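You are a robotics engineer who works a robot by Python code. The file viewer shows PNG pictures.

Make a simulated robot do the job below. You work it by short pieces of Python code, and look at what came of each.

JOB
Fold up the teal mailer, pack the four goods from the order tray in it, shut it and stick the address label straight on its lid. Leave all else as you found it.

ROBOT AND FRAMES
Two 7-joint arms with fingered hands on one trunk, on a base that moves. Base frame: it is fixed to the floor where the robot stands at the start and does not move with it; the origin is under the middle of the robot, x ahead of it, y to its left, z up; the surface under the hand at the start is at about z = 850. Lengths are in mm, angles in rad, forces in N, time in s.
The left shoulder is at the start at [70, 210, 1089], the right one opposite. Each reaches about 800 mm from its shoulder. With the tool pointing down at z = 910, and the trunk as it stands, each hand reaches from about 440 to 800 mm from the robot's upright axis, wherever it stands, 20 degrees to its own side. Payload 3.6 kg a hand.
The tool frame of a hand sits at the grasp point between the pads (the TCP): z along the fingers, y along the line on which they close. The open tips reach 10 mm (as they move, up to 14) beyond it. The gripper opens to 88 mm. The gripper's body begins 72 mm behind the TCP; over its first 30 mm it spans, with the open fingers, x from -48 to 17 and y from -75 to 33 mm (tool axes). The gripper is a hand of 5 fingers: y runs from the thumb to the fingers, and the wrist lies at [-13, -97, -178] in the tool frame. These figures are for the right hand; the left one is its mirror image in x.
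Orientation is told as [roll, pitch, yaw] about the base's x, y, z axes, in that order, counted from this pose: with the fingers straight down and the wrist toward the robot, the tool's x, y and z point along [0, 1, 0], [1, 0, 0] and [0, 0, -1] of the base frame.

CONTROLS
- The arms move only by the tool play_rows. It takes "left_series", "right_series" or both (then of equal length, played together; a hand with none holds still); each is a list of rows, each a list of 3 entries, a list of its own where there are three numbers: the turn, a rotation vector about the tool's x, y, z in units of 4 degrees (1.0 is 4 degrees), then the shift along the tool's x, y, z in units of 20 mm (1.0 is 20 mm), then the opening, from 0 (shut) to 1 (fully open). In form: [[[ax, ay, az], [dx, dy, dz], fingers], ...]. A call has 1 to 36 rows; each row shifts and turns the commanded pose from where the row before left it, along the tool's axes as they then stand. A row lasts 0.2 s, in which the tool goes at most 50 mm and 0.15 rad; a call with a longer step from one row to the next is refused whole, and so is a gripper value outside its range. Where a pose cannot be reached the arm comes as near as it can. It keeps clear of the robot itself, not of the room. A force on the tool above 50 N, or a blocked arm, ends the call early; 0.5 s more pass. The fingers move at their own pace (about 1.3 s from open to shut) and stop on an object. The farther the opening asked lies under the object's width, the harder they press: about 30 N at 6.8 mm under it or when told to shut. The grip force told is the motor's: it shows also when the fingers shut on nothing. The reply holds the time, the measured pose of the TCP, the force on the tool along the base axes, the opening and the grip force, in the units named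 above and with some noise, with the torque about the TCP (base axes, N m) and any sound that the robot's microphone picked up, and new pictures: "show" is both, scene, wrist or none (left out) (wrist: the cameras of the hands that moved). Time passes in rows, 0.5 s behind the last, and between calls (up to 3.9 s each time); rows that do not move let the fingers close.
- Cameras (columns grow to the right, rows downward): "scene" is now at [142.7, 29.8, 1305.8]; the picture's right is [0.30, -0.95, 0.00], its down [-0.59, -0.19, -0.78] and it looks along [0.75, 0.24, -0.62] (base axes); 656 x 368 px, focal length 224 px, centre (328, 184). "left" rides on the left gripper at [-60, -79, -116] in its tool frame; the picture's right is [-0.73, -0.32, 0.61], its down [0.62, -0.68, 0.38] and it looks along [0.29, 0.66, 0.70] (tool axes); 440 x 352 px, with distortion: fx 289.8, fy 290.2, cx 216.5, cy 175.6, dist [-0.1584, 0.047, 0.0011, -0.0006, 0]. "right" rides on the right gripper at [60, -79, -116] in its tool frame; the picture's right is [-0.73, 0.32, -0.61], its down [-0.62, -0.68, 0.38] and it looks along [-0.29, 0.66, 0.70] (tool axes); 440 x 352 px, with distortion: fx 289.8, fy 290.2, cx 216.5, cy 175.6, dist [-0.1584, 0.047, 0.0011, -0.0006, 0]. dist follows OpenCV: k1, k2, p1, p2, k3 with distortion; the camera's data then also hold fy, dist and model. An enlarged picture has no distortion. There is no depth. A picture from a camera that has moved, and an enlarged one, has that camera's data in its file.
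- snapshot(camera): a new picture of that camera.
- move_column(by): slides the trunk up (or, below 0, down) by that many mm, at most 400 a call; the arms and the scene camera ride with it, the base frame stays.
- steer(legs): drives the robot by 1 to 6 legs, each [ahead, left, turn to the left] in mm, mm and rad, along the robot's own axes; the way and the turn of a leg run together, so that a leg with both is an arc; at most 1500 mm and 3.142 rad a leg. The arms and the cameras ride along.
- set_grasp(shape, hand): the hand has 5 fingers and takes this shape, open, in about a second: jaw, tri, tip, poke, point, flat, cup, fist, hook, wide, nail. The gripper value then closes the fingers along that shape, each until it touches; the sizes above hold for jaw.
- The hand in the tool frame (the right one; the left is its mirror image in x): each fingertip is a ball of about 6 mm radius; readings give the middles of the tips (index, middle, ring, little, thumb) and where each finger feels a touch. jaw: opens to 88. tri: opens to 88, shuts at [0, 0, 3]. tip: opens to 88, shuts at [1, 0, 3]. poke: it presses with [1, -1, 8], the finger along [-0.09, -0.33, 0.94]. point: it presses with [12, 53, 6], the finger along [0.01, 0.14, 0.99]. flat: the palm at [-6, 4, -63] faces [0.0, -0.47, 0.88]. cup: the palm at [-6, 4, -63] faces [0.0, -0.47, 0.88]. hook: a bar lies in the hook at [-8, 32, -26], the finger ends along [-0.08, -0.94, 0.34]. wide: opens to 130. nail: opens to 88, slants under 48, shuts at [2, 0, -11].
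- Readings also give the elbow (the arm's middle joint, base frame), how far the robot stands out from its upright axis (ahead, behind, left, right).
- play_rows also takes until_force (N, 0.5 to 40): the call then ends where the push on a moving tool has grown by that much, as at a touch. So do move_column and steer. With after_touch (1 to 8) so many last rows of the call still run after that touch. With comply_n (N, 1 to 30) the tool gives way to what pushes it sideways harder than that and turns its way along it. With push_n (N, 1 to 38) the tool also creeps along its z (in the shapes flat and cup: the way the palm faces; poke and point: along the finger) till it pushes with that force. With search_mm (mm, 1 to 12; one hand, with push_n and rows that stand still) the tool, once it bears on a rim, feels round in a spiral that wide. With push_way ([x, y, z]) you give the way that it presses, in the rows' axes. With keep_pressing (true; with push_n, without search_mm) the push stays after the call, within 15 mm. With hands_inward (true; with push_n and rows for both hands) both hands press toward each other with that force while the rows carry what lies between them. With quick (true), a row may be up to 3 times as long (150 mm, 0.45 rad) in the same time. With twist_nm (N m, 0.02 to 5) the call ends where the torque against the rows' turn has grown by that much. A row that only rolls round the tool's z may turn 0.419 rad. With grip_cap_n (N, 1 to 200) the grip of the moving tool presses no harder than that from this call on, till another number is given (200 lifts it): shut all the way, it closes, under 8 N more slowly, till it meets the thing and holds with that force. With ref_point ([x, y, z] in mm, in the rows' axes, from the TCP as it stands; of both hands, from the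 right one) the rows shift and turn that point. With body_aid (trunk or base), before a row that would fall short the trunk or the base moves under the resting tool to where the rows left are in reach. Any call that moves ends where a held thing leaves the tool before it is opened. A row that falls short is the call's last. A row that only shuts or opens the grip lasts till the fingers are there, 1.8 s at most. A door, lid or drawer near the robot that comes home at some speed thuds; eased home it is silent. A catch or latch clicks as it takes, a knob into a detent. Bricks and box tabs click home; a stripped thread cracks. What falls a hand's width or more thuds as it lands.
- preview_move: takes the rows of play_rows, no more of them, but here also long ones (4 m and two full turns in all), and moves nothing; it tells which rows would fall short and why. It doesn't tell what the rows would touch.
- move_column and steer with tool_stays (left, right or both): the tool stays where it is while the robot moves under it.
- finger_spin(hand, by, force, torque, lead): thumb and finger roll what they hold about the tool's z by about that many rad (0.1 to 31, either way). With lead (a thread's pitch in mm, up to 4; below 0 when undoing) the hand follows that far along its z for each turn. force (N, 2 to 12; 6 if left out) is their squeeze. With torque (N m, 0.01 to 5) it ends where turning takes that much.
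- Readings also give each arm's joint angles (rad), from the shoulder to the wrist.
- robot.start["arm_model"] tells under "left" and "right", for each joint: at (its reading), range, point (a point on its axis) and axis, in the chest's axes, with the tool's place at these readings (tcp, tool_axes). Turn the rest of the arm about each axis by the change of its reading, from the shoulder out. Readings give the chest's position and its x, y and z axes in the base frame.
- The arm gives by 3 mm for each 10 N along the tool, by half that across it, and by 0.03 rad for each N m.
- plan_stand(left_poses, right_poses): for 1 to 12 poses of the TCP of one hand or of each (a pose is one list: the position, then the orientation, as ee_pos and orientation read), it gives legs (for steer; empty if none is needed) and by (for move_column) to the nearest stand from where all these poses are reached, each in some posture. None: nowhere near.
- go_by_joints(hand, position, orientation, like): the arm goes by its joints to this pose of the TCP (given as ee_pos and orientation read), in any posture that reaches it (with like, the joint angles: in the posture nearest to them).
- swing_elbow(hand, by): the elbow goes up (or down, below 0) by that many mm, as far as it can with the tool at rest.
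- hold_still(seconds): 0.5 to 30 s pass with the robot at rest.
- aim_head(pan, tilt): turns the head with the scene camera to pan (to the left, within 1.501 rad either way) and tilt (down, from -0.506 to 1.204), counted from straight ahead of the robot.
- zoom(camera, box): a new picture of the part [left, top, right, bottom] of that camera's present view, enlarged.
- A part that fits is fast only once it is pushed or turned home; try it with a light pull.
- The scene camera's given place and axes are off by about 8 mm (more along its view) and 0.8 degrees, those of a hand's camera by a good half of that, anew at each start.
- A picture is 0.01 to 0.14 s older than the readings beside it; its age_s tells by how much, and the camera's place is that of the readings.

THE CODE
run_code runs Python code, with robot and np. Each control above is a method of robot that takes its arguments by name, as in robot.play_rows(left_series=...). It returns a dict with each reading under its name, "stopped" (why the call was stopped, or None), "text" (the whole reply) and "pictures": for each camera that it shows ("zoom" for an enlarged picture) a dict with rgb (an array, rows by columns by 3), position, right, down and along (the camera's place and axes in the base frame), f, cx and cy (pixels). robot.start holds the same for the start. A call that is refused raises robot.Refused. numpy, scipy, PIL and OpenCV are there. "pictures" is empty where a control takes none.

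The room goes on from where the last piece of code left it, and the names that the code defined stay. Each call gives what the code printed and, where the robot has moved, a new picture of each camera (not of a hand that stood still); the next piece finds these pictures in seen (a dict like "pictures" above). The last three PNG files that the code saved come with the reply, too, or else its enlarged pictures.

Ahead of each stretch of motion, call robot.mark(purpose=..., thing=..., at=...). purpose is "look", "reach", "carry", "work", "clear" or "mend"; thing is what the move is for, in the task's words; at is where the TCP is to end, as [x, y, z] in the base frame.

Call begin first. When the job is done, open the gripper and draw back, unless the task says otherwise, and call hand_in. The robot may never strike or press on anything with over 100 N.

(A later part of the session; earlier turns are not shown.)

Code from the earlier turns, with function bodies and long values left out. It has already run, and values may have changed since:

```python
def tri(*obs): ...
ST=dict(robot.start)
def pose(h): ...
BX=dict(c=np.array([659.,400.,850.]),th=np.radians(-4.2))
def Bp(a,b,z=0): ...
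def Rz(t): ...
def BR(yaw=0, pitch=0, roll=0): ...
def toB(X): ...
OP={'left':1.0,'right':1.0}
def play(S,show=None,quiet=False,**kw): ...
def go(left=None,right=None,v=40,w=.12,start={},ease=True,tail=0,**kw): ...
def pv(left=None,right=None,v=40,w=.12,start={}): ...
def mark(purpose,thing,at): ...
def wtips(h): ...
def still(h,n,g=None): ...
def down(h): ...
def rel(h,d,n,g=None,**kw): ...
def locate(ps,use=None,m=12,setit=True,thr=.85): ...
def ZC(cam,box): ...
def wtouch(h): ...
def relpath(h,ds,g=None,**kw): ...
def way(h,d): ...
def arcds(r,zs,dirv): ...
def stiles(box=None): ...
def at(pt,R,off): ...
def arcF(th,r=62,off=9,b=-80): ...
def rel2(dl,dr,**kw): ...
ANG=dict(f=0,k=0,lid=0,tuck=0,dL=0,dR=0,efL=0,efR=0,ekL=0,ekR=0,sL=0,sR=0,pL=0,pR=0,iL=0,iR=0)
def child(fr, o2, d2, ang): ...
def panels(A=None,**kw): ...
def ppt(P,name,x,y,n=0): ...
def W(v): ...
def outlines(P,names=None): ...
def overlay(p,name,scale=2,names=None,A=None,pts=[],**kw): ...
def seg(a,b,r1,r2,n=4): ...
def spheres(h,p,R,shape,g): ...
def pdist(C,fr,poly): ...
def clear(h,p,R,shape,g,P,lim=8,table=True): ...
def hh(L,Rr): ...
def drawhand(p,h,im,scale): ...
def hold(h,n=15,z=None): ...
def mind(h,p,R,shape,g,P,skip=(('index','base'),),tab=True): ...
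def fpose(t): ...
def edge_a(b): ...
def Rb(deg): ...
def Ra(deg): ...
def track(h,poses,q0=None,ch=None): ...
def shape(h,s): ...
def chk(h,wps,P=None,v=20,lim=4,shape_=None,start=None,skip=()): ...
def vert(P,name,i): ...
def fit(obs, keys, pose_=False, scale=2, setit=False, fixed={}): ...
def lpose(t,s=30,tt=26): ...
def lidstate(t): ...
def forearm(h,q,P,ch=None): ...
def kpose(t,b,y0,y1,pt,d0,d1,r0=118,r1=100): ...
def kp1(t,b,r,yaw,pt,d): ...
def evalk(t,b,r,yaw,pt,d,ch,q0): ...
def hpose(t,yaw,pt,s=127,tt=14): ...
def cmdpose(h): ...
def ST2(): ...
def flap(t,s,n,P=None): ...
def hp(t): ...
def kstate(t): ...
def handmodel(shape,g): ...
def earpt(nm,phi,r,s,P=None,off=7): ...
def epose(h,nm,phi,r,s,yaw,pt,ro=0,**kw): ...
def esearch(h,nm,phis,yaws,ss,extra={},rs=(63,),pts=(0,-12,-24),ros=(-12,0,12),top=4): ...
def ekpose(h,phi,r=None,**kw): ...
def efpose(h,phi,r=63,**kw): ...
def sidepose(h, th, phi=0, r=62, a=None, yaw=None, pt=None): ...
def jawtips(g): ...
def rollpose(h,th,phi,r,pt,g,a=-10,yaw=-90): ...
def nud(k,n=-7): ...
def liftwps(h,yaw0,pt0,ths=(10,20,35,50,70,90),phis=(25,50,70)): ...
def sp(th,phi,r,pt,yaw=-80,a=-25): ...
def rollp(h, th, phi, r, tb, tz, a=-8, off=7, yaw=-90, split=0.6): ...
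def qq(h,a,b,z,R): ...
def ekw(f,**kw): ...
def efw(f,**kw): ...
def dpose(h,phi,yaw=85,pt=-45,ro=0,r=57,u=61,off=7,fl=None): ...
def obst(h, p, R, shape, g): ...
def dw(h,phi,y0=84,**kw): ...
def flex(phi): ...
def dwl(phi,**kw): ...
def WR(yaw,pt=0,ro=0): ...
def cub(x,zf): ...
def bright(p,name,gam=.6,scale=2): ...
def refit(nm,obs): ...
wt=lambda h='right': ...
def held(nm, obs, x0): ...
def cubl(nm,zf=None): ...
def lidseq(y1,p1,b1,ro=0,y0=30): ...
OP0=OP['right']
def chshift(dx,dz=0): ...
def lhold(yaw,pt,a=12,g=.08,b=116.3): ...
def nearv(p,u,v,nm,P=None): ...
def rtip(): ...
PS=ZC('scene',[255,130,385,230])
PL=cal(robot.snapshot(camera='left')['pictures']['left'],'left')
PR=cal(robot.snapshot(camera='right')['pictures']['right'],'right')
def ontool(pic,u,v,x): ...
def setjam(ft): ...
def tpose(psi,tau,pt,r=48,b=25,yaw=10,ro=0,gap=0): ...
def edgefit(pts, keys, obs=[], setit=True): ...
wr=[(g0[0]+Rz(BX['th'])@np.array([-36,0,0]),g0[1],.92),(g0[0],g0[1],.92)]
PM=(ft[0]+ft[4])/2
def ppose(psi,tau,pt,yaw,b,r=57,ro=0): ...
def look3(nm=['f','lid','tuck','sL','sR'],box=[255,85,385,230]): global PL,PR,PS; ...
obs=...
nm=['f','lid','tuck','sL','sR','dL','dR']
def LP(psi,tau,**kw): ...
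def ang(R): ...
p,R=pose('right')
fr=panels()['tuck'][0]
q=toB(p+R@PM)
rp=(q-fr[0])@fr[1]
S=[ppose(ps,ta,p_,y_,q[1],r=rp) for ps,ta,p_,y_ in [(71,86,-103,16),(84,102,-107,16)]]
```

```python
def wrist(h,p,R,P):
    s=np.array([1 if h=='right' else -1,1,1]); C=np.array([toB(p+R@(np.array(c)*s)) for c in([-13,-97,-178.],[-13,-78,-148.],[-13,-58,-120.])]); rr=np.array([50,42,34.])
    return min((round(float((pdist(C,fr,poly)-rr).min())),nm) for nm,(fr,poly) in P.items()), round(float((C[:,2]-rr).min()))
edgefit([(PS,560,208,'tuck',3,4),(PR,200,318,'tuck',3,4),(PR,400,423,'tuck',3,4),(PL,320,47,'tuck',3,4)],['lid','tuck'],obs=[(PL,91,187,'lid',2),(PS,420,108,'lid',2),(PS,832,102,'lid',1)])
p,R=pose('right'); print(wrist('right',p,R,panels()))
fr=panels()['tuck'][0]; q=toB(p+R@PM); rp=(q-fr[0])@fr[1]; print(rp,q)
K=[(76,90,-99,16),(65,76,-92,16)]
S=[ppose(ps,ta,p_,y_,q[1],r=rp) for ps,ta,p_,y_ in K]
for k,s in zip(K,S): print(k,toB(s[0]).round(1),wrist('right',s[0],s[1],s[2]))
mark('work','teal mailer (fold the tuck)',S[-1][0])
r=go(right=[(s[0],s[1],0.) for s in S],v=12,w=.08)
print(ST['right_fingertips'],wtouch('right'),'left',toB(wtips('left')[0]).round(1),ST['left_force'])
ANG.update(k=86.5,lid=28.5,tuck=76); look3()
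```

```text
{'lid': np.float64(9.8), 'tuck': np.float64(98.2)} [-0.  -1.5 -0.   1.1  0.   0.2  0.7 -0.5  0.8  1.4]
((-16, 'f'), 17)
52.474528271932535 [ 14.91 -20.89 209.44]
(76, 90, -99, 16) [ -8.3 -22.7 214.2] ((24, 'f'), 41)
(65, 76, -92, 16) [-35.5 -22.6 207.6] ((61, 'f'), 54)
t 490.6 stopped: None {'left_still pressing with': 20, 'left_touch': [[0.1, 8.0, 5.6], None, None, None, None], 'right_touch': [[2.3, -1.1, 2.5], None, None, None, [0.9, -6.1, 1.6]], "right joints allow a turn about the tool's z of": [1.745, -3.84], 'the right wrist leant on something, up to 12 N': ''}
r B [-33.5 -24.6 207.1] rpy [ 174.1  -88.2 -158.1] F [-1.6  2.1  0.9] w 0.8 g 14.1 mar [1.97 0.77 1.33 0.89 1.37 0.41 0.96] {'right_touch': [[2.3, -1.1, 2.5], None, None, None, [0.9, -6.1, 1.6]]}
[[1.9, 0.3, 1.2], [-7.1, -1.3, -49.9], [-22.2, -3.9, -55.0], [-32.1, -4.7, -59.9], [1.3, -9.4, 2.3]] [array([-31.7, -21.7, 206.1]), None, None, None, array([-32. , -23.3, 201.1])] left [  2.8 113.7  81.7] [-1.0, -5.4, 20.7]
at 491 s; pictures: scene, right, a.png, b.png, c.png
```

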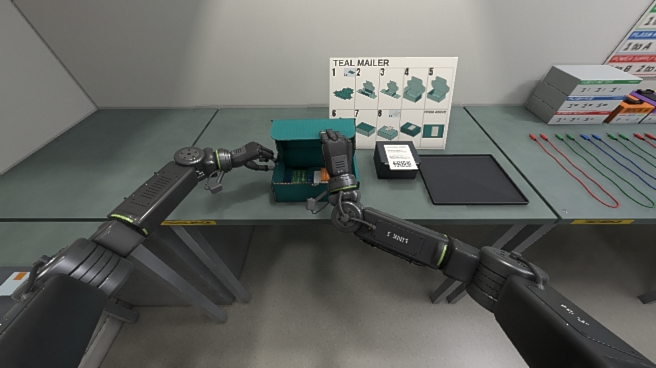

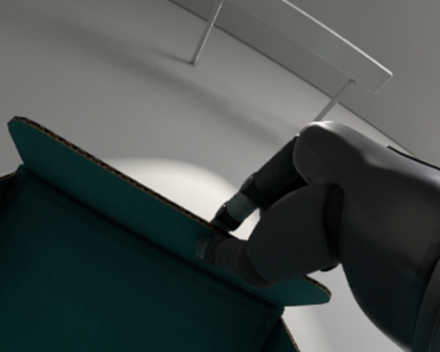

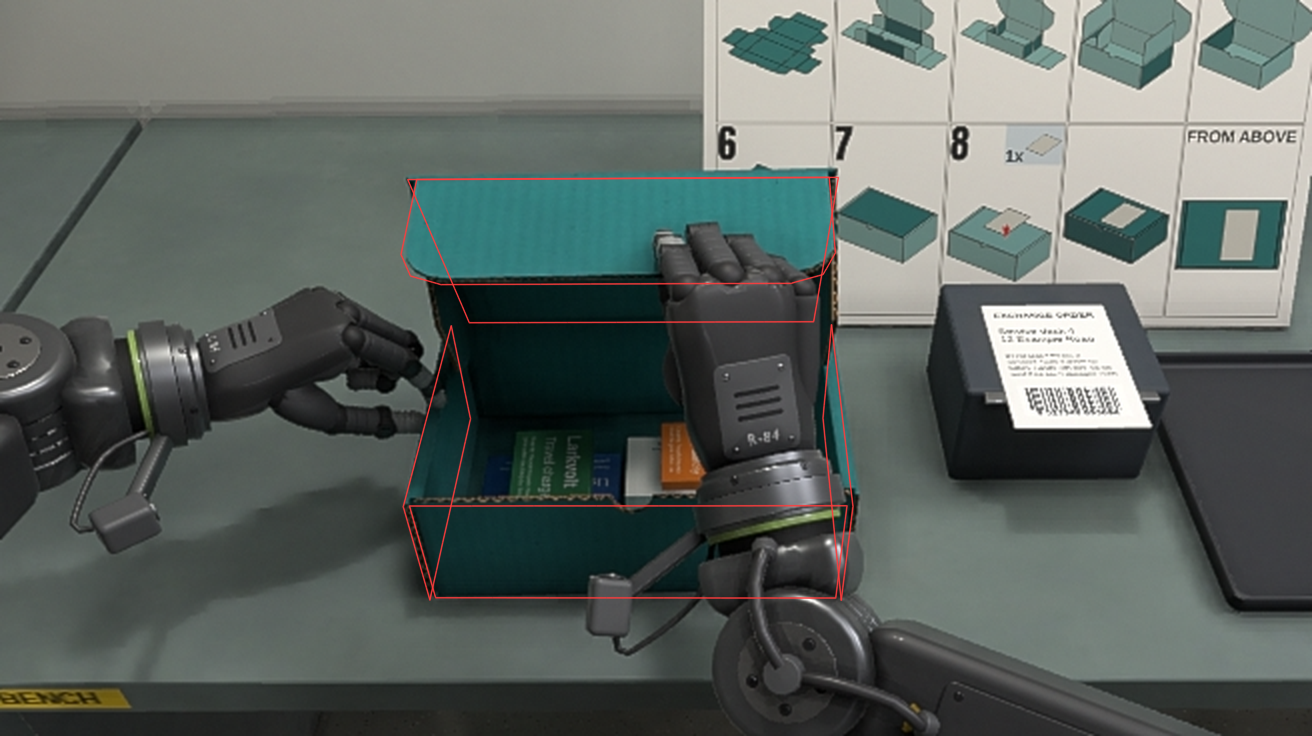

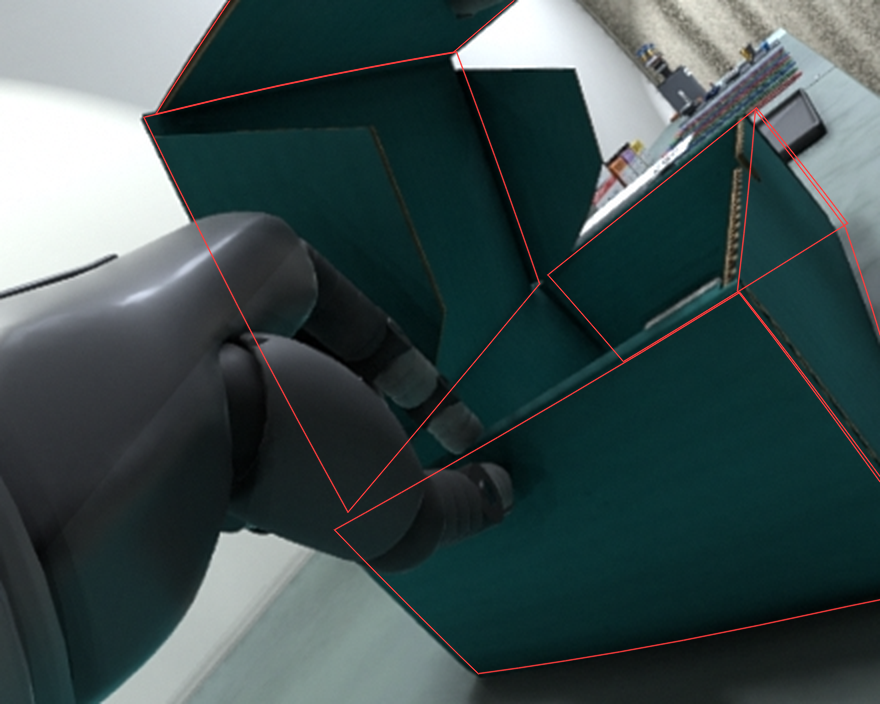

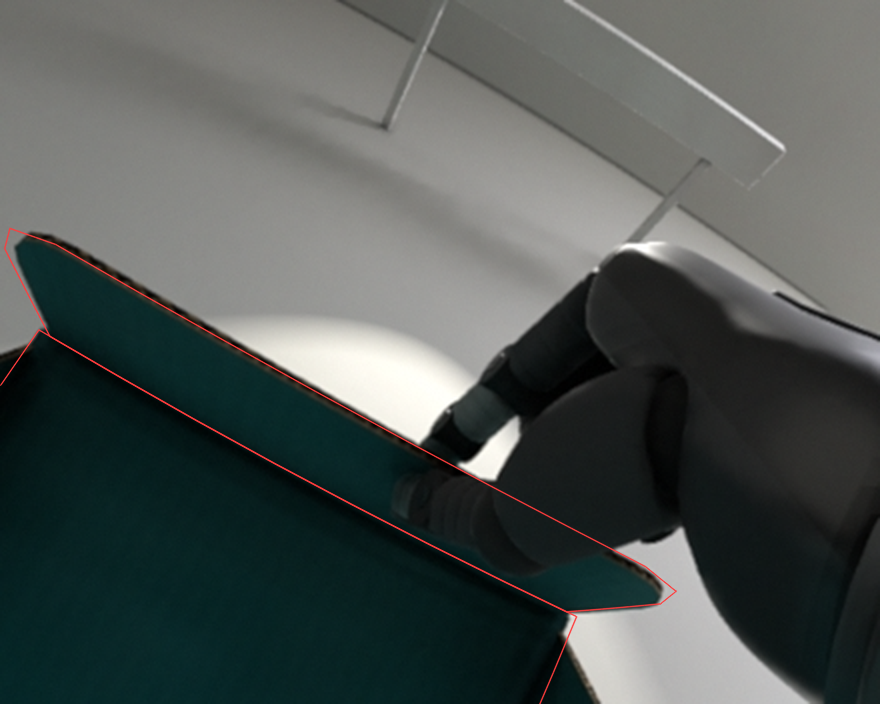

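```python
obs=[(PS,413,500,'f',1),(PS,430,596,'f',0),(PS,857,496,'sR',1),(PS,408,180,'lid',2),(PS,836,170,'lid',1),(PL,740,292,'sL',2),(PL,478,674,'sL',0),(PL,744,120,'f',2),(PL,145,117,'lid',2),(PL,456,52,'tuck',0),(PL,536,284,'lid',0)]
fit(obs,['lid','k','f'],pose_=True,setit=True)
edgefit([(PS,560,277,'tuck',3,4),(PR,200,323,'tuck',3,4),(PR,630,558,'tuck',3,4),(PL,232,3,'tuck',6,7)],['tuck'])
GC=.47
def dist(p,R,P,part,nm,g=GC,sh='tip'):
    S_=spheres('right',p,R,sh,g); return min((pdist(S_[k][0],*P[nm])-S_[k][1]).min() for k in part)
def thumbpose(psi,tau,pt,r=45,b=10,yaw=16,gap=0,g=GC):
    P=LP(psi,tau); R=BR(yaw,pt); off=8.2
    for _ in range(5):
        p=at(W(ppt(P,'tuck',r,b,-off)),R,[0,-6.5-44*g,2]); off+=gap-dist(p,R,P,['thumb','thumb2'],'tuck',g)
    return p,R,P
def rep(k,s,g=GC):
    p,R,P=s; it=toB(p+R@np.array([1,6+44*g,3.])); fr=P['lid'][0]
    print(k,toB(p).round(1),'idx gap %.1f u %.0f'%(dist(p,R,P,['index','index2'],'lid',g),(it-fr[0])@fr[1]),clear('right',p,R,'tip',g,P,lim=4),'tip',ppt(P,'tuck',71.5,0)[[0,2]].round(1),wrist('right',p,R,P),hh((*pose('left'),'tip',.08),(p,R,'tip',g))[0])
for k in [(60,72,-32),(54,86,-30),(45,95,-33),(36,101,-42),(30,105,-49),(27,105,-52),(23,102,-54),(21,100,-55)]:
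    rep(k,thumbpose(*k))
```

```text
{'lid': 27.1, 'k': 87.9, 'f': 92.1} pose [ 2.08 -0.44  0.72] res mm [0.  4.4 3.  0.3 2.7 0.6 0.7 0.5 0.9 2.9 0.9]
{'tuck': np.float64(75.4)} [-2.4  0.2  0.   1.3]
(60, 72, -32) [-18.2  16.1 221.8] idx gap 19.1 u 172 [('thumb', 'tuck', 0), ('thumb2', 'tuck', 2)] tip [-63.7 192.9] ((81, 'tuck'), 259) 133
(54, 86, -30) [-32.   16.2 197.2] idx gap 2.5 u 155 [('thumb', 'tuck', 0), ('index', 'lid', 2), ('index', 'tuck', 2)] tip [-72.2 161.5] ((92, 'tuck'), 238) 122
(45, 95, -33) [-43.3  16.  171. ] idx gap -1.2 u 142 [('thumb', 'tuck', 0), ('index', 'lid', -1), ('index', 'tuck', 0)] tip [-75.4 129.3] ((93, 'tuck'), 206) 110
(36, 101, -42) [-52.4  15.2 148.4] idx gap -1.0 u 138 [('thumb', 'tuck', 0), ('index', 'lid', -1), ('index', 'tuck', 1), ('index2', 'lid', 2), ('index2', 'tuck', 2)] tip [-74.9 101.5] ((90, 'tuck'), 164) 104
(30, 105, -49) [-56.5  14.5 133.5] idx gap -0.4 u 135 [('thumb', 'tuck', 0), ('index', 'lid', 0), ('index', 'tuck', 2), ('index2', 'lid', 2), ('index2', 'tuck', 2)] tip [-71.7  84.1] ((88, 'tuck'), 127) 102
(27, 105, -52) [-59.2  14.2 126.5] idx gap -0.3 u 135 [('thumb', 'tuck', 0), ('index', 'lid', 0), ('index', 'tuck', 2), ('index2', 'lid', 2), ('index2', 'tuck', 2)] tip [-71.8  76.3] ((88, 'tuck'), 110) 102
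(23, 102, -54) [-63.6  14.  117.3] idx gap -0.7 u 136 [('thumb', 'tuck', 0), ('index', 'lid', -1), ('index', 'tuck', 2), ('index2', 'lid', 2), ('index2', 'tuck', 2)] tip [-75.   66.6] ((88, 'tuck'), 93) 103
(21, 100, -55) [-65.9  13.8 112.7] idx gap -0.9 u 137 [('thumb', 'tuck', 0), ('index', 'lid', -1), ('index', 'tuck', 2), ('index2', 'lid', 2), ('index2', 'tuck', 2)] tip [-76.9  61.8] ((89, 'tuck'), 85) 103
at 491 s; pictures: none, as the robot has not moved
```

```python
from scipy.optimize import brentq
def LP(psi,tau,**kw):
    k=88.5 if psi<55 else 88
    return panels(k=k,lid=180-k-psi,tuck=tau,**kw)
GC=.53
def cpose(psi,tau,gi=.5,r=45,b=10,yaw=16,g=None):
    g=g or GC
    f=lambda pt: dist(*thumbpose(psi,tau,pt,r,b,yaw,0,g),['index','index2'],'lid',g)-gi
    d=tau-psi; pts=np.arange(-d+5,-d+42,2.); v=[f(x) for x in pts]
    i=next(j for j in range(len(v)) if v[j]<0); pt=brentq(f,pts[i-1],pts[i])
    return thumbpose(psi,tau,pt,r,b,yaw,0,g),pt
for k in [(54,86),(45,95),(37,102),(31,108),(27,107),(23,104)]:
    s,pt=cpose(*k); rep(k+(round(pt),),s,GC)
p,R=pose('right'); print(toB(p))
Prest=LP(62,73)
s0=thumbpose(62,73,-30,gap=10,g=GC); rep('hover',s0,GC)
wr=[(Bp(-62,-24,205),BR(16,-90),GC),(Bp(-84,-16,218),BR(16,-72),GC),(Bp(-70,0,240),BR(16,-48),GC),(s0[0],s0[1],GC)]
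OP0=OP['right']; OP['right']=GC
for P_ in(Prest,LP(56,70),LP(66,72)): chk('right',wr,P=P_,lim=3,v=10)
OP['right']=OP0
pv(right=wr)
```

```text
(54, 86, -12) [-24.1  17.9 189.9] idx gap 0.5 u 136 [('thumb', 'tuck', 0), ('index', 'lid', 1)] tip [-70.2 161.4] ((94, 'tuck'), 262) 112
(45, 95, -23) [-36.5  17.4 167.8] idx gap 0.5 u 131 [('thumb', 'tuck', 0), ('index', 'lid', 0)] tip [-73.4 129.3] ((89, 'lid'), 222) 103
(37, 102, -30) [-43.3  16.8 147.5] idx gap 0.5 u 126 [('thumb', 'tuck', 0), ('index', 'lid', 1), ('others', 'lid', 1), ('others', 'tuck', 1)] tip [-71.3 103.5] ((83, 'lid'), 188) 97
Traceback (most recent call last):
  File "code225", line 13, in <module>
    s,pt=cpose(*k); rep(k+(round(pt),),s,GC)
         ~~~~~^^^^
  File "code225", line 10, in cpose
    i=next(j for j in range(len(v)) if v[j]<0); pt=brentq(f,pts[i-1],pts[i])
StopIteration
at 491 s; pictures: none, as the robot has not moved
```

```python
GC=.48
def cpose(psi,tau,gi=.5,r=46,b=10,yaw=16,g=None):
    g=g or GC
    f=lambda pt: dist(*thumbpose(psi,tau,pt,r,b,yaw,0,g),['index','index2'],'lid',g)-gi
    d=tau-psi; pts=np.arange(-d+5,-d+55,2.); v=[f(x) for x in pts]
    i=next(j for j in range(len(v)) if v[j]<0); pt=brentq(f,pts[i-1],pts[i])
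    return thumbpose(psi,tau,pt,r,b,yaw,0,g),pt
for k in [(54,86),(45,95),(37,102),(31,108),(27,107),(23,104)]:
    s,pt=cpose(*k); rep(k+(round(pt),),s,GC)
p,R=pose('right'); print(toB(p))
Prest=LP(62,73)
s0=thumbpose(62,73,-30,gap=10,g=GC,r=48); rep('hover',s0,GC)
wr=[(Bp(-62,-24,205),BR(16,-90),GC),(Bp(-84,-16,220),BR(16,-72),GC),(Bp(-68,0,244),BR(16,-48),GC),(s0[0],s0[1],GC)]
OP0=OP['right']; OP['right']=GC
for P_ in(Prest,LP(56,70),LP(66,72)): chk('right',wr,P=P_,lim=3,v=10)
OP['right']=OP0
pv(right=wr)
```

```text
(54, 86, -27) [-29.7  16.5 195.6] idx gap 0.5 u 152 [('thumb', 'tuck', 0), ('index', 'lid', 0), ('index', 'tuck', 0)] tip [-70.2 161.4] ((93, 'tuck'), 243) 120
(45, 95, -43) [-44.7  15.2 174.1] idx gap 0.5 u 152 [('thumb', 'tuck', 0), ('index', 'lid', 1), ('index', 'tuck', 0)] tip [-73.4 129.3] ((91, 'tuck'), 187) 115
(37, 102, -56) [-54.1  13.8 153.9] idx gap 0.5 u 150 [('thumb', 'tuck', 0), ('index', 'lid', 0), ('index', 'tuck', 1)] tip [-71.3 103.5] ((90, 'tuck'), 123) 112
(31, 108, -60) [-55.8  13.4 137.1] idx gap 0.5 u 143 [('thumb', 'tuck', 0), ('index', 'lid', 1), ('index', 'tuck', 0)] tip [-65.9  85.7] ((90, 'tuck'), 93) 107
(27, 107, -62) [-59.7  13.1 127.6] idx gap 0.5 u 143 [('thumb', 'tuck', 0), ('index', 'lid', 0), ('index', 'tuck', 1)] tip [-67.3  75.8] ((88, 'f'), 75) 107
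(23, 104, -63) [-63.6  13.  118. ] idx gap 0.5 u 142 [('thumb', 'tuck', 0), ('index', 'lid', 0), ('index', 'tuck', 1)] tip [-70.5  66.2] ((88, 'f'), 63) 106
[-35.88 -23.76 207.1 ]
hover [-19.6  16.3 233.9] idx gap 28.2 u 182 [] tip [-61.4 196.7] ((92, 'tuck'), 275) 139
right 17 []
right 17 [(2, [('thumb', 'tuck', 3)]), (3, [('thumb', 'tuck', -1)]), (4, [('thumb', 'tuck', -2)])]
right 17 [(16, [('thumb', 'tuck', 2)])]
13 rows: every row is in reach
right fingertips at the last pose, as now bent (base frame): [[579.0, 247.0, 1083.0], [555.0, 232.0, 1126.0], [553.0, 216.0, 1129.0], [552.0, 206.0, 1133.0], [571.0, 244.0, 1078.0]]
at 491 s; pictures: scene
```

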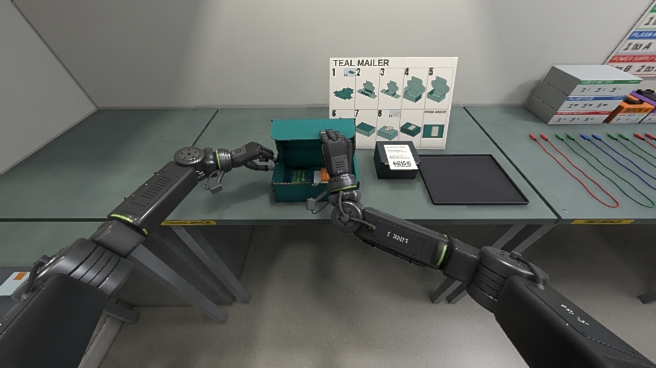

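```python
mark('clear','teal mailer (tuck)',Bp(-80,-20,210))
r=play({'right_series':[[[0,0,0],[0,0,0],GC]]},grip_cap_n=200,quiet=True)
r=go(right=[(Bp(-62,-24,206),BR(16,-90),GC),(Bp(-84,-19,212),BR(16,-80),GC)],v=20)
print(ST['right_fingertips'],wtouch('right'),'left',toB(wtips('left')[0]).round(1),ST['left_force'])
ANG.update(k=88,lid=30,tuck=70); look3()
```

```text
t 493.8 stopped: None {'left_still pressing with': 20, 'left_touch': [[-0.3, 8.3, 6.4], None, None, None, None], "right joints allow a turn about the tool's z of": [1.222, -2.618]}
r B [-83.7 -17.  213.3] rpy [  0.5 -79.9  15.5] F [0.1 0.6 0.4] w 41.2 g 0.0 mar [1.92 0.83 1.36 0.56 1.75 0.42 1.38] {}
[[0.6, 27.9, 3.3], [-6.7, -2.3, -39.4], [-21.1, -5.7, -47.1], [-31.3, -6.9, -51.7], [-0.1, -27.1, 1.6]] [] left [  2.4 113.   81.7] [-2.3, -4.3, 19.4]
at 494 s; pictures: scene, right, a.png, b.png, c.png
```

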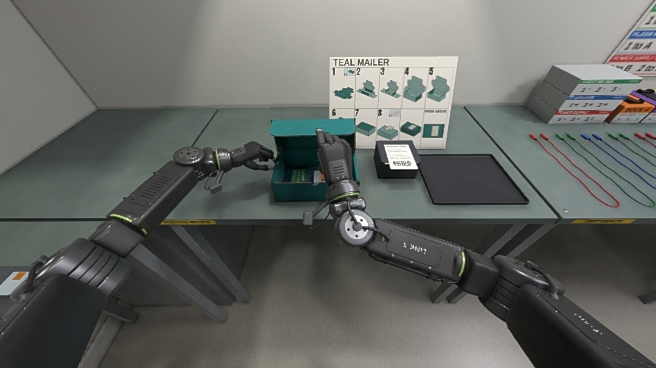

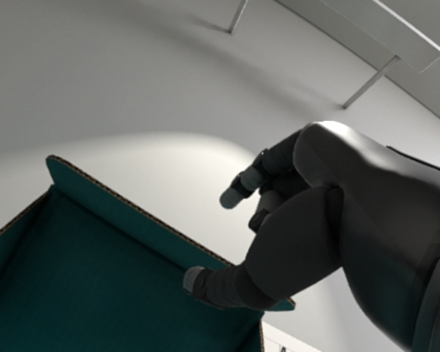

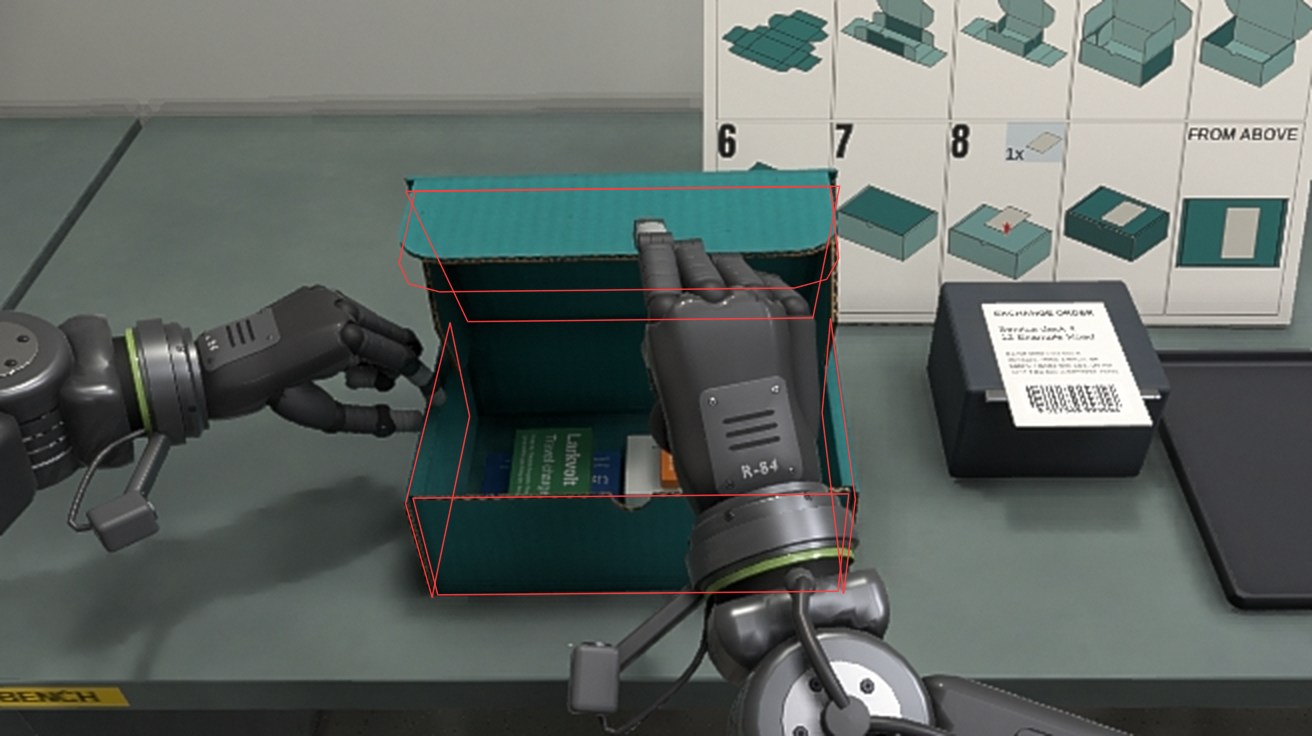

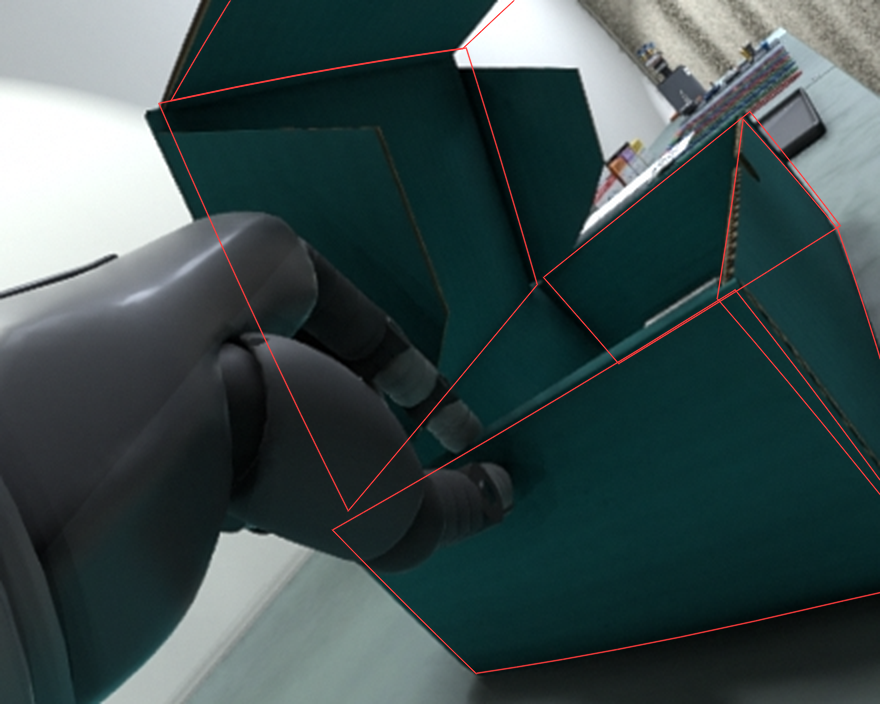

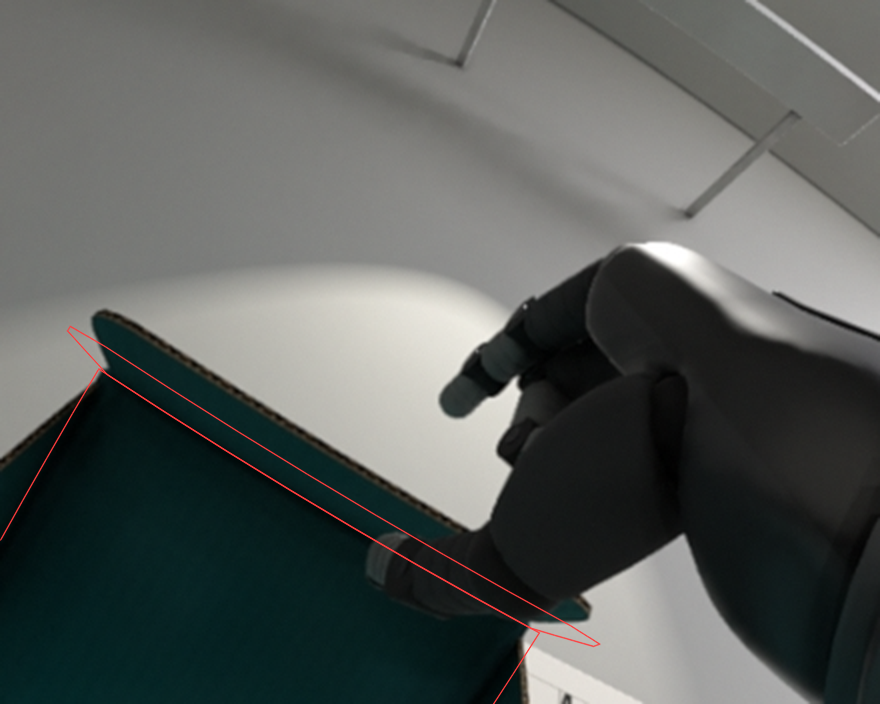

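```python
edgefit([(PS,560,255,'tuck',3,4),(PR,250,402,'tuck',3,4),(PR,440,517,'tuck',3,4),(PL,207,3,'tuck',6,7)],['lid','tuck'],obs=[(PL,148,113,'lid',2),(PS,408,179,'lid',2),(PS,836,170,'lid',1),(PL,454,50,'tuck',0)])
Prest=panels(); ps0=180-ANG['k']-ANG['lid']; ta0=ANG['tuck']; print(ps0,ta0)
K=[(ps0,ta0,-32,48,16,8),(59,70,-28,48,16,0),(53,84,-29,47,16,0),(45,94,-34,46,16,0),(37,101,-42,46,16,0),(32,106,-48,46,16,0)]
S=[thumbpose(ps,ta,pt,r=r_,yaw=y,gap=gp,g=GC) for ps,ta,pt,r_,y,gp in K]
for k,s in zip(K,S): rep(k,s,GC)
wr=[(Bp(-78,-6,240),BR(16,-60),GC),(Bp(-50,8,252),BR(16,-42),GC),(S[0][0],S[0][1],GC)]
chk('right',wr,P=Prest,lim=5,v=10)
pv(right=wr+[(s[0],s[1],GC) for s in S[1:]])
```

```text
{'lid': np.float64(27.3), 'tuck': np.float64(66.1)} [-3.   0.2  0.2  1.3 -0.6 -0.4 -0.7 -0.4  1.2  1.6 -1.2  1.4]
64.7371617550344 66.10023261288642
(64.7371617550344, 66.10023261288642, -32, 48, 16, 8) [-11.7  16.2 246.8] idx gap 38.7 u 192 [] tip [-56.3 211.9] ((87, 'tuck'), 284) 145
(59, 70, -28, 48, 16, 0) [-24.   16.5 219.4] idx gap 16.5 u 170 [('thumb', 'tuck', 0), ('thumb2', 'tuck', 3)] tip [-68.2 192.9] ((84, 'tuck'), 264) 134
(53, 84, -29, 47, 16, 0) [-33.5  16.4 195.1] idx gap 1.6 u 155 [('thumb', 'tuck', 0), ('index', 'lid', 2), ('index', 'tuck', 2)] tip [-72.9 160.9] ((92, 'tuck'), 238) 121
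(45, 94, -34, 46, 16, 0) [-42.3  16.  171.4] idx gap -1.0 u 144 [('thumb', 'tuck', 0), ('index', 'lid', -1), ('index', 'tuck', 0)] tip [-74.3 130.1] ((93, 'tuck'), 204) 111
(37, 101, -42, 46, 16, 0) [-49.6  15.3 150.3] idx gap -0.9 u 138 [('thumb', 'tuck', 0), ('index', 'lid', -1), ('index', 'tuck', 0), ('index2', 'lid', 2), ('index2', 'tuck', 2)] tip [-72.4 104.1] ((90, 'tuck'), 166) 105
(32, 106, -48, 46, 16, 0) [-52.2  14.7 137.4] idx gap -0.3 u 135 [('thumb', 'tuck', 0), ('index', 'lid', 0), ('index', 'tuck', 1), ('index2', 'lid', 1), ('index2', 'tuck', 1)] tip [-68.2  88.9] ((88, 'tuck'), 134) 102
right 12 []
13 rows: every row is in reach
right fingertips at the last pose, as now bent (base frame): [[565.0, 249.0, 1004.0], [516.0, 229.0, 1011.0], [512.0, 214.0, 1013.0], [510.0, 203.0, 1016.0], [528.0, 239.0, 964.0]]
at 494 s; pictures: scene
```

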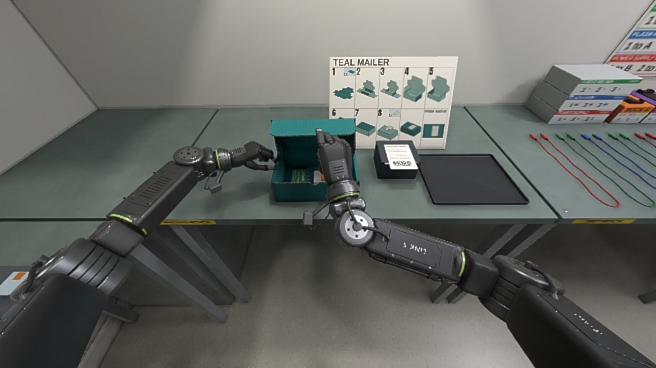

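```python
BB=26
S=[thumbpose(ps,ta,pt,r=r_,yaw=y,gap=gp,g=GC,b=BB) for ps,ta,pt,r_,y,gp in K]
wr=[(Bp(-78,0,240),BR(16,-60),GC),(Bp(-50,20,252),BR(16,-42),GC),(S[0][0],S[0][1],GC)]
chk('right',wr,P=Prest,lim=5,v=10); rep(K[-1],S[-1],GC)
r=pv(right=wr+[(s[0],s[1],GC) for s in S[1:]])
if 'every row' in r['text']:
    mark('reach','teal mailer (tuck)',S[0][0])
    r=go(right=wr,v=22,quiet=True); print(r['stopped'])
    mark('work','teal mailer (tuck in)',S[-1][0])
    r=go(right=[(s[0],s[1],GC) for s in S[1:]],v=9,w=.06)
    print(ST['right_fingertips'],wtouch('right'),'left',toB(wtips('left')[0]).round(1),ST['left_force'])
    ANG.update(k=88.5,lid=59.5,tuck=106); look3(box=[255,110,385,230])
```

```text
right 13 []
(32, 106, -48, 46, 16, 0) [-52.2  30.7 137.4] idx gap -0.3 u 135 [('thumb', 'tuck', 0), ('index', 'lid', 0), ('index', 'tuck', 1), ('index2', 'lid', 1), ('index2', 'tuck', 1)] tip [-68.2  88.9] ((88, 'tuck'), 134) 88
13 rows: every row is in reach
right fingertips at the last pose, as now bent (base frame): [[566.0, 265.0, 1004.0], [516.0, 245.0, 1011.0], [513.0, 230.0, 1013.0], [511.0, 219.0, 1016.0], [529.0, 255.0, 964.0]]
None
t 499.6 stopped: None {'left_still pressing with': 20, 'left_touch': [[-0.1, 8.1, 6.0], None, None, None, None], 'right_touch': [None, None, None, None, [-6.7, -29.1, 9.2]], "right joints allow a turn about the tool's z of": [0.873, -3.316]}
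r B [-50.6  29.5 139.1] rpy [  0.5 -48.1  15.8] F [-3.7 -1.6  1.2] w 41.2 g 0.1 mar [1.98 0.71 1.25 0.7  2.52 0.28 1.67] {'right_touch': [None, None, None, None, [-6.7, -29.1, 9.2]]}
[[0.6, 27.9, 3.3], [-6.7, -2.3, -39.4], [-21.1, -5.7, -47.1], [-31.3, -6.9, -51.7], [-0.6, -27.4, 2.4]] [None, None, None, None, array([-60.9,  19.7, 111.3])] left [  4.4 114.6  82.3] [0.0, -2.6, 19.0]
at 500 s; pictures: scene, right, a.png, b.png, c.png
```

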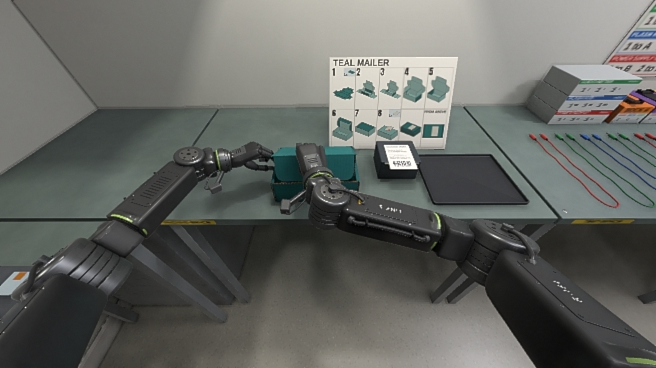

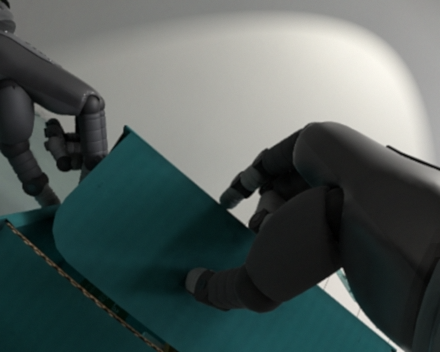

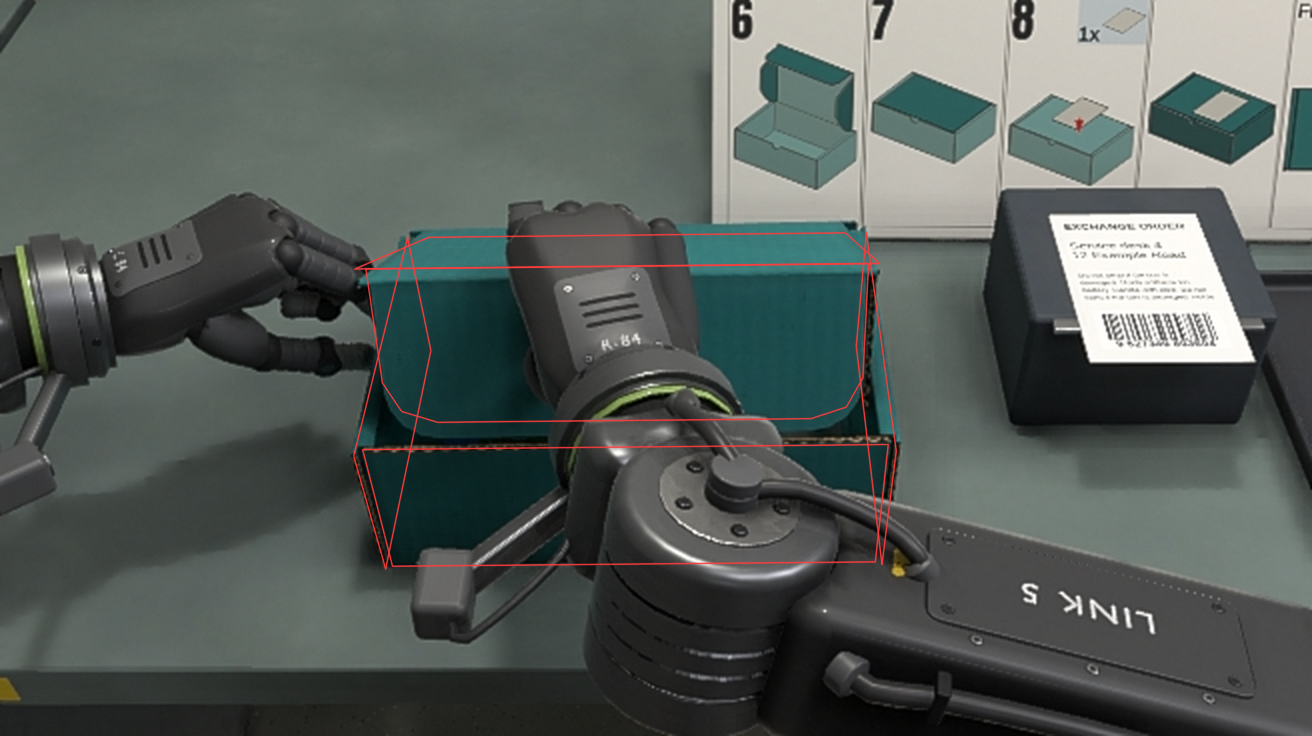

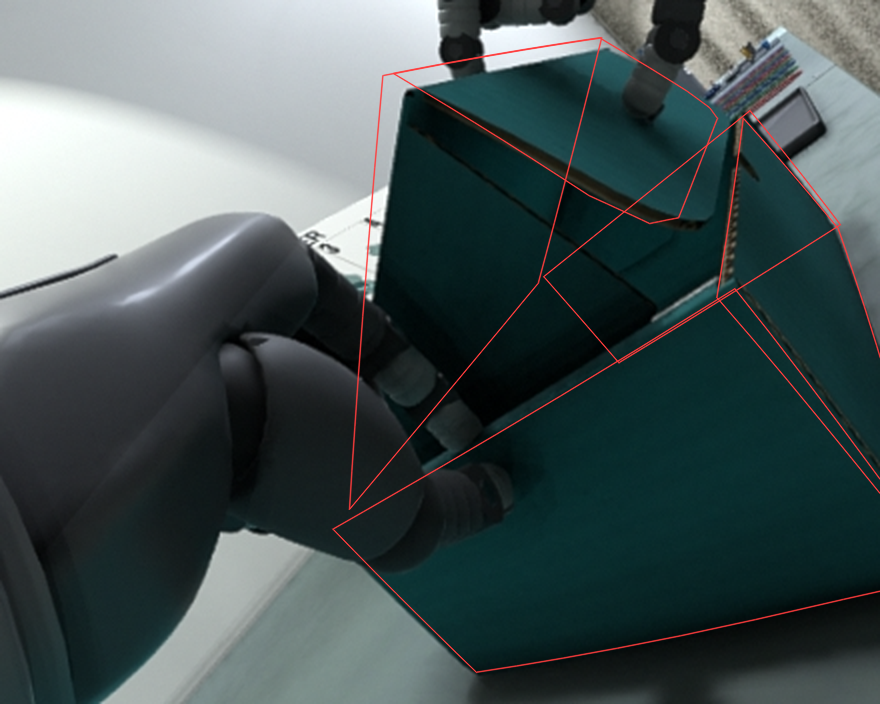

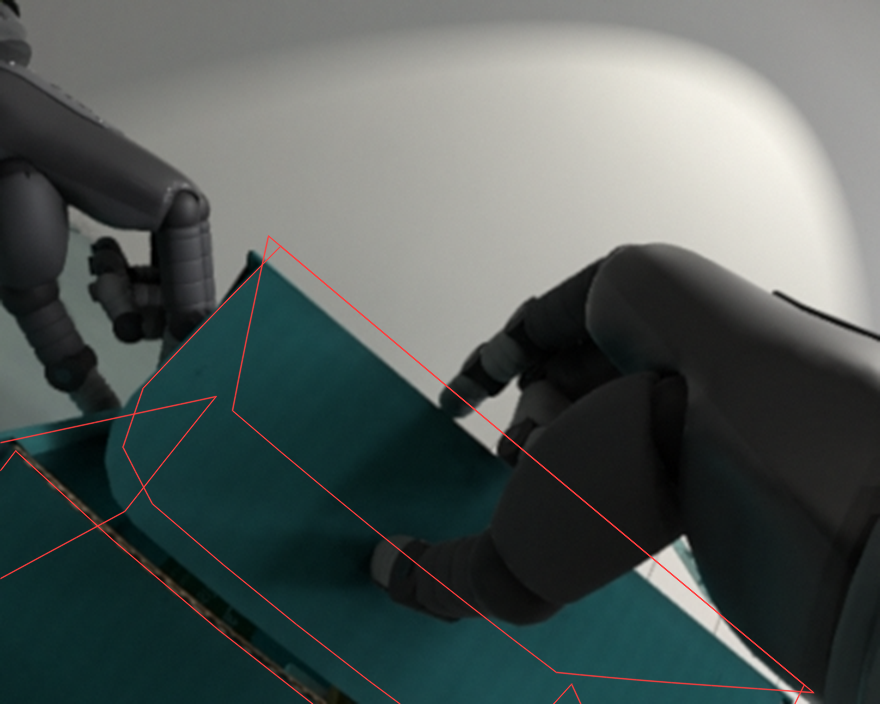

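```python
ANG.update(lid=62,tuck=103)
obs=[(PS,361,447,'f',1),(PS,388,568,'f',0),(PS,896,441,'sR',1),(PS,888,439,'f',2),(PS,357,276,'lid',2),(PS,878,269,'lid',1),(PL,738,290,'sL',2),(PL,475,672,'sL',0),(PL,738,121,'f',2),(PL,408,93,'lid',2),(PL,610,49,'tuck',0),(PR,254,253,'lid',2),(PR,15,442,'f',1),(PS,412,230,'k',2) ,(PS,857,223,'k',1)]
P=panels(); print(vert(P,'k',1),vert(P,'k',2))
fit(obs[:-2],['lid','k','f'],pose_=True,setit=True)
edgefit([(PS,490,437,'tuck',3,4),(PR,200,575,'tuck',3,4),(PR,330,683,'tuck',3,4),(PL,560,166,'tuck',6,7)],['tuck'])
P=panels(); print('tip',ppt(P,'tuck',71.5,0).round(1),'wall top',ppt(P,'f',76.7,0).round(1),rtip())
z=ZC('left',[290,40,410,160]); bright(z,'a.png',.5)
z=ZC('right',[0,200,200,352]); bright(z,'b.png',.5)
overlay(PL,'c.png',names=['f','lid','tuck','sL','sR'])
```

```text
[  78.32 -114.8    78.37] [ 78.32 114.8   78.37]
{'lid': 64.7, 'k': 85.9, 'f': 92.8} pose [0.79 0.64 0.57] res mm [0.9 2.1 2.7 0.3 1.8 1.2 0.6 1.  0.2 1.5 2.7 0.4 1.9]
{'tuck': np.float64(98.5)} [ 0.  -0.9 -0.1 -0.2]
tip [-73.9   0.   84.8] wall top [-72.5   0.   77.8] [array([-11.9,  35.5,  14.2]), array([ -0.4,  14.5, -32.9]), array([38.8, 24.5, -5. ])]
at 500 s; pictures: a.png, b.png, c.png
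```

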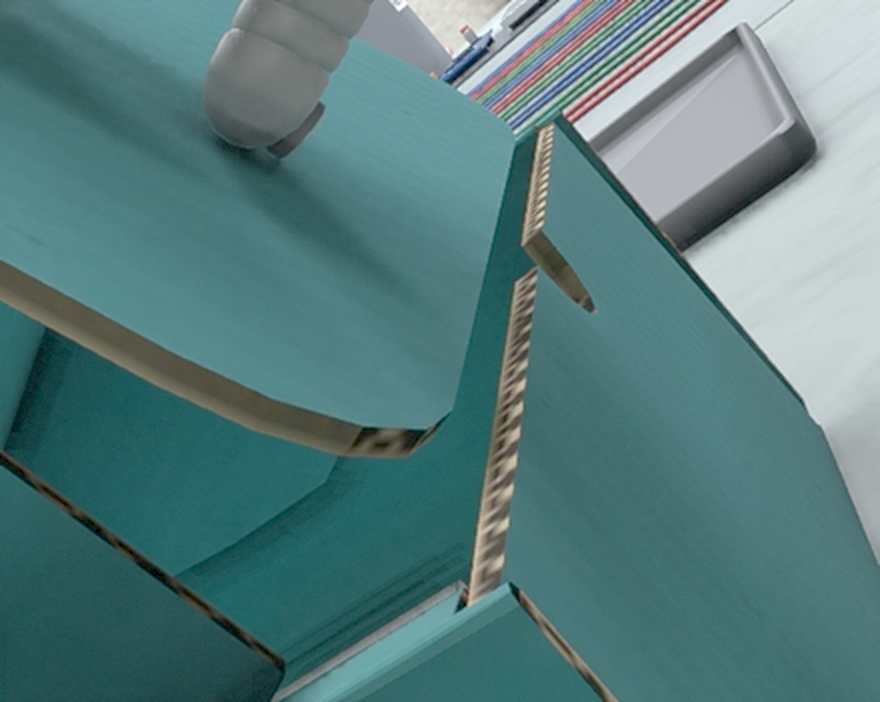

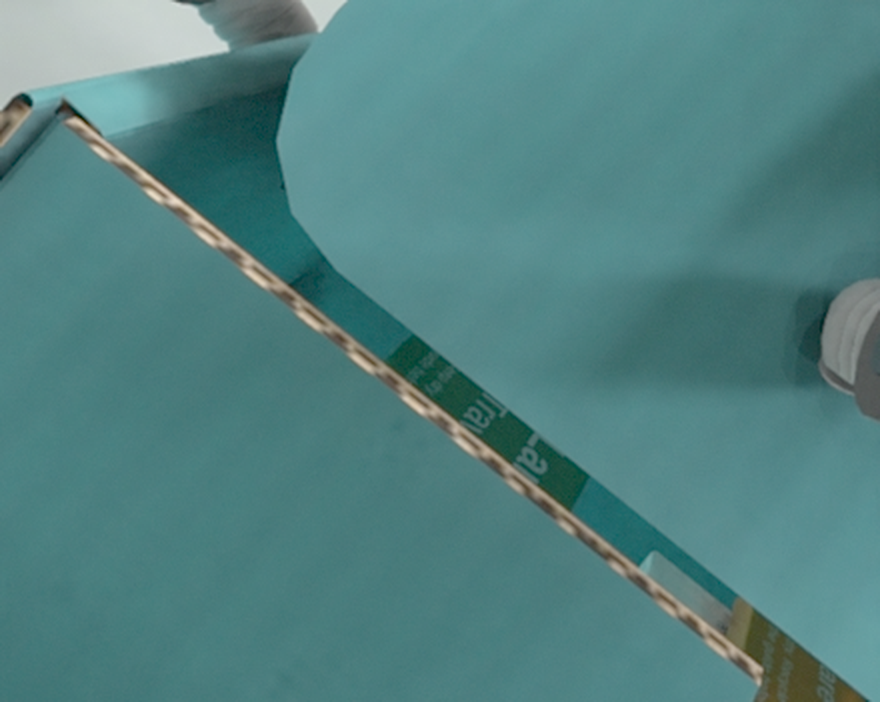

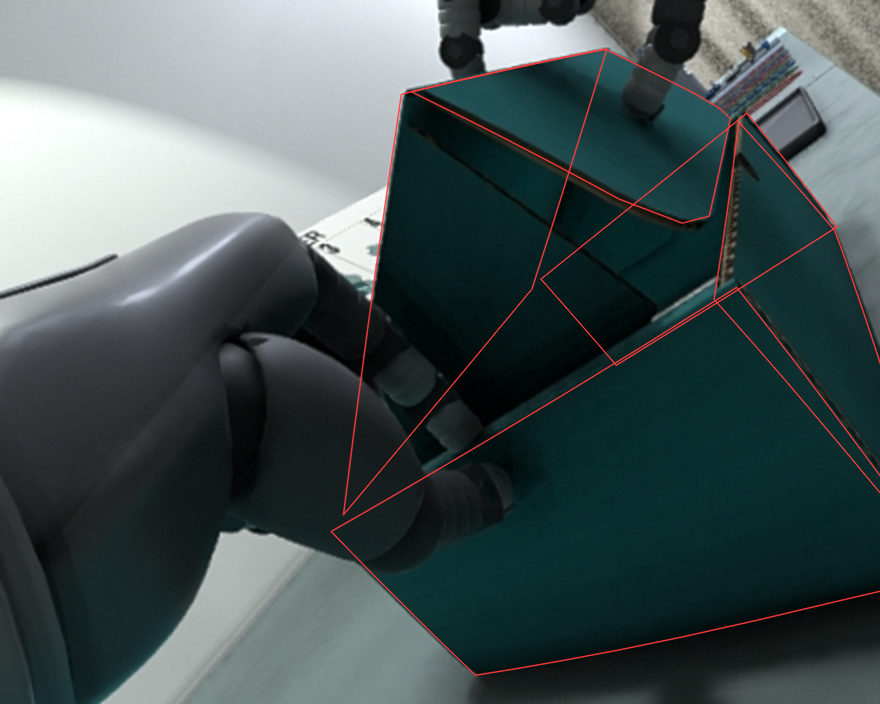

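```python
zl=ZC('left',[290,40,410,160]); zr=z
def onb(p,u,v,b):
    d=p['along']+(u/2-p['cx'])/p['f']*p['right']+(v/2-p['cy'])/p['f']*p['down']; o=toB(p['position']); d=Rz(-BX['th'])@d
    return (o+d*(b-o[1])/d[1]).round(1)
print('cams',toB(zl['position']).round(),toB(zr['position']).round())
print('tuck L corner',onb(zl,452,412,81),onb(zr,340,272,81),'R corner',onb(zl,515,148,-81))
print('tuck 66,96',onb(zl,420,428,96),onb(zr,290,212,96))
print('wall top outer: R',onb(zl,555,124,-114.8),'inner R',onb(zl,540,127,-114.8),'notch',onb(zl,513,283,13),onb(zl,522,243,-13),'L from right cam',onb(zr,62,110,114.8))
print(tri((zl,226,206),(zr,170,136)), toB(tri((zl,226,206),(zr,170,136))[0]) if isinstance(tri((zl,226,206),(zr,170,136)),tuple) else toB(tri((zl,226,206),(zr,170,136))))
```

```text
cams [-106.  223.  112.] [-206.   56.  159.]
tuck L corner [-74.8  81.   84.3] [-67.4  81.   81.3] R corner [-72.7 -81.   83.1]
tuck 66,96 [-75.7  96.   87.7] [-44.8  96.   70.7]
wall top outer: R [ -76.1 -114.8   78.7] inner R [ -74.1 -114.8   80. ] notch [-74.1  13.   79.5] [-73.9 -13.   79.1] L from right cam [-77.5 114.8  81.4]
(array([525.  , 309.37, 934.54]), [0.5304092848886144, 0.5304092848884618]) [-74.32  79.84  84.54]
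at 500 s; pictures: 807_zoom.png
```

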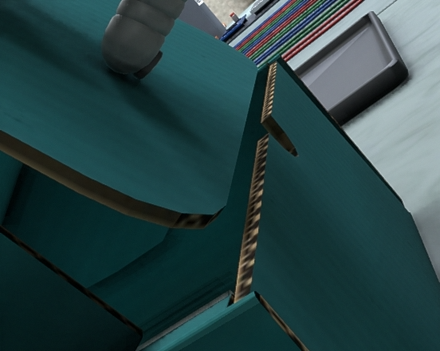

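```python
mark('work','teal mailer (tuck in)',pose('right')[0]+[-2,0,-19])
r=relpath('right',[(1.5,0,0),(1,0,-1.5),(0,0,-3),(0,0,-3),(-1,0,-3.5),(-1.5,0,-4),(-1.5,0,-4)],until_force=7)
print(ST['right_fingertips'],wtouch('right'),'left',toB(wtips('left')[0]).round(1),ST['left_force'])
ANG.update(lid=71,tuck=100); look3(box=[255,110,385,230])
```

```text
t 501.7 stopped: None {'left_still pressing with': 20, 'left_touch': [[0.7, 6.5, 5.5], None, None, None, None], 'right_touch': [None, None, None, None, [-3.8, -27.9, 10.1]], "right joints allow a turn about the tool's z of": [0.873, -3.316]}
r B [-53.2  30.9 120.5] rpy [  0.5 -48.1  15.2] F [-2.4  0.2  1.1] w 40.8 g 0.0 mar [2.01 0.7  1.24 0.73 2.47 0.31 1.64] {'right_touch': [None, None, None, None, [-3.8, -27.9, 10.1]]}
[[0.6, 27.9, 3.3], [-6.7, -2.3, -39.4], [-21.1, -5.7, -47.1], [-31.3, -6.9, -51.7], [-0.1, -27.1, 2.4]] [None, None, None, None, array([-63. ,  24.4,  93. ])] left [  0.6 113.7  82.8] [-5.3, -2.1, 16.5]
at 502 s; pictures: scene, right, a.png, b.png, c.png
```

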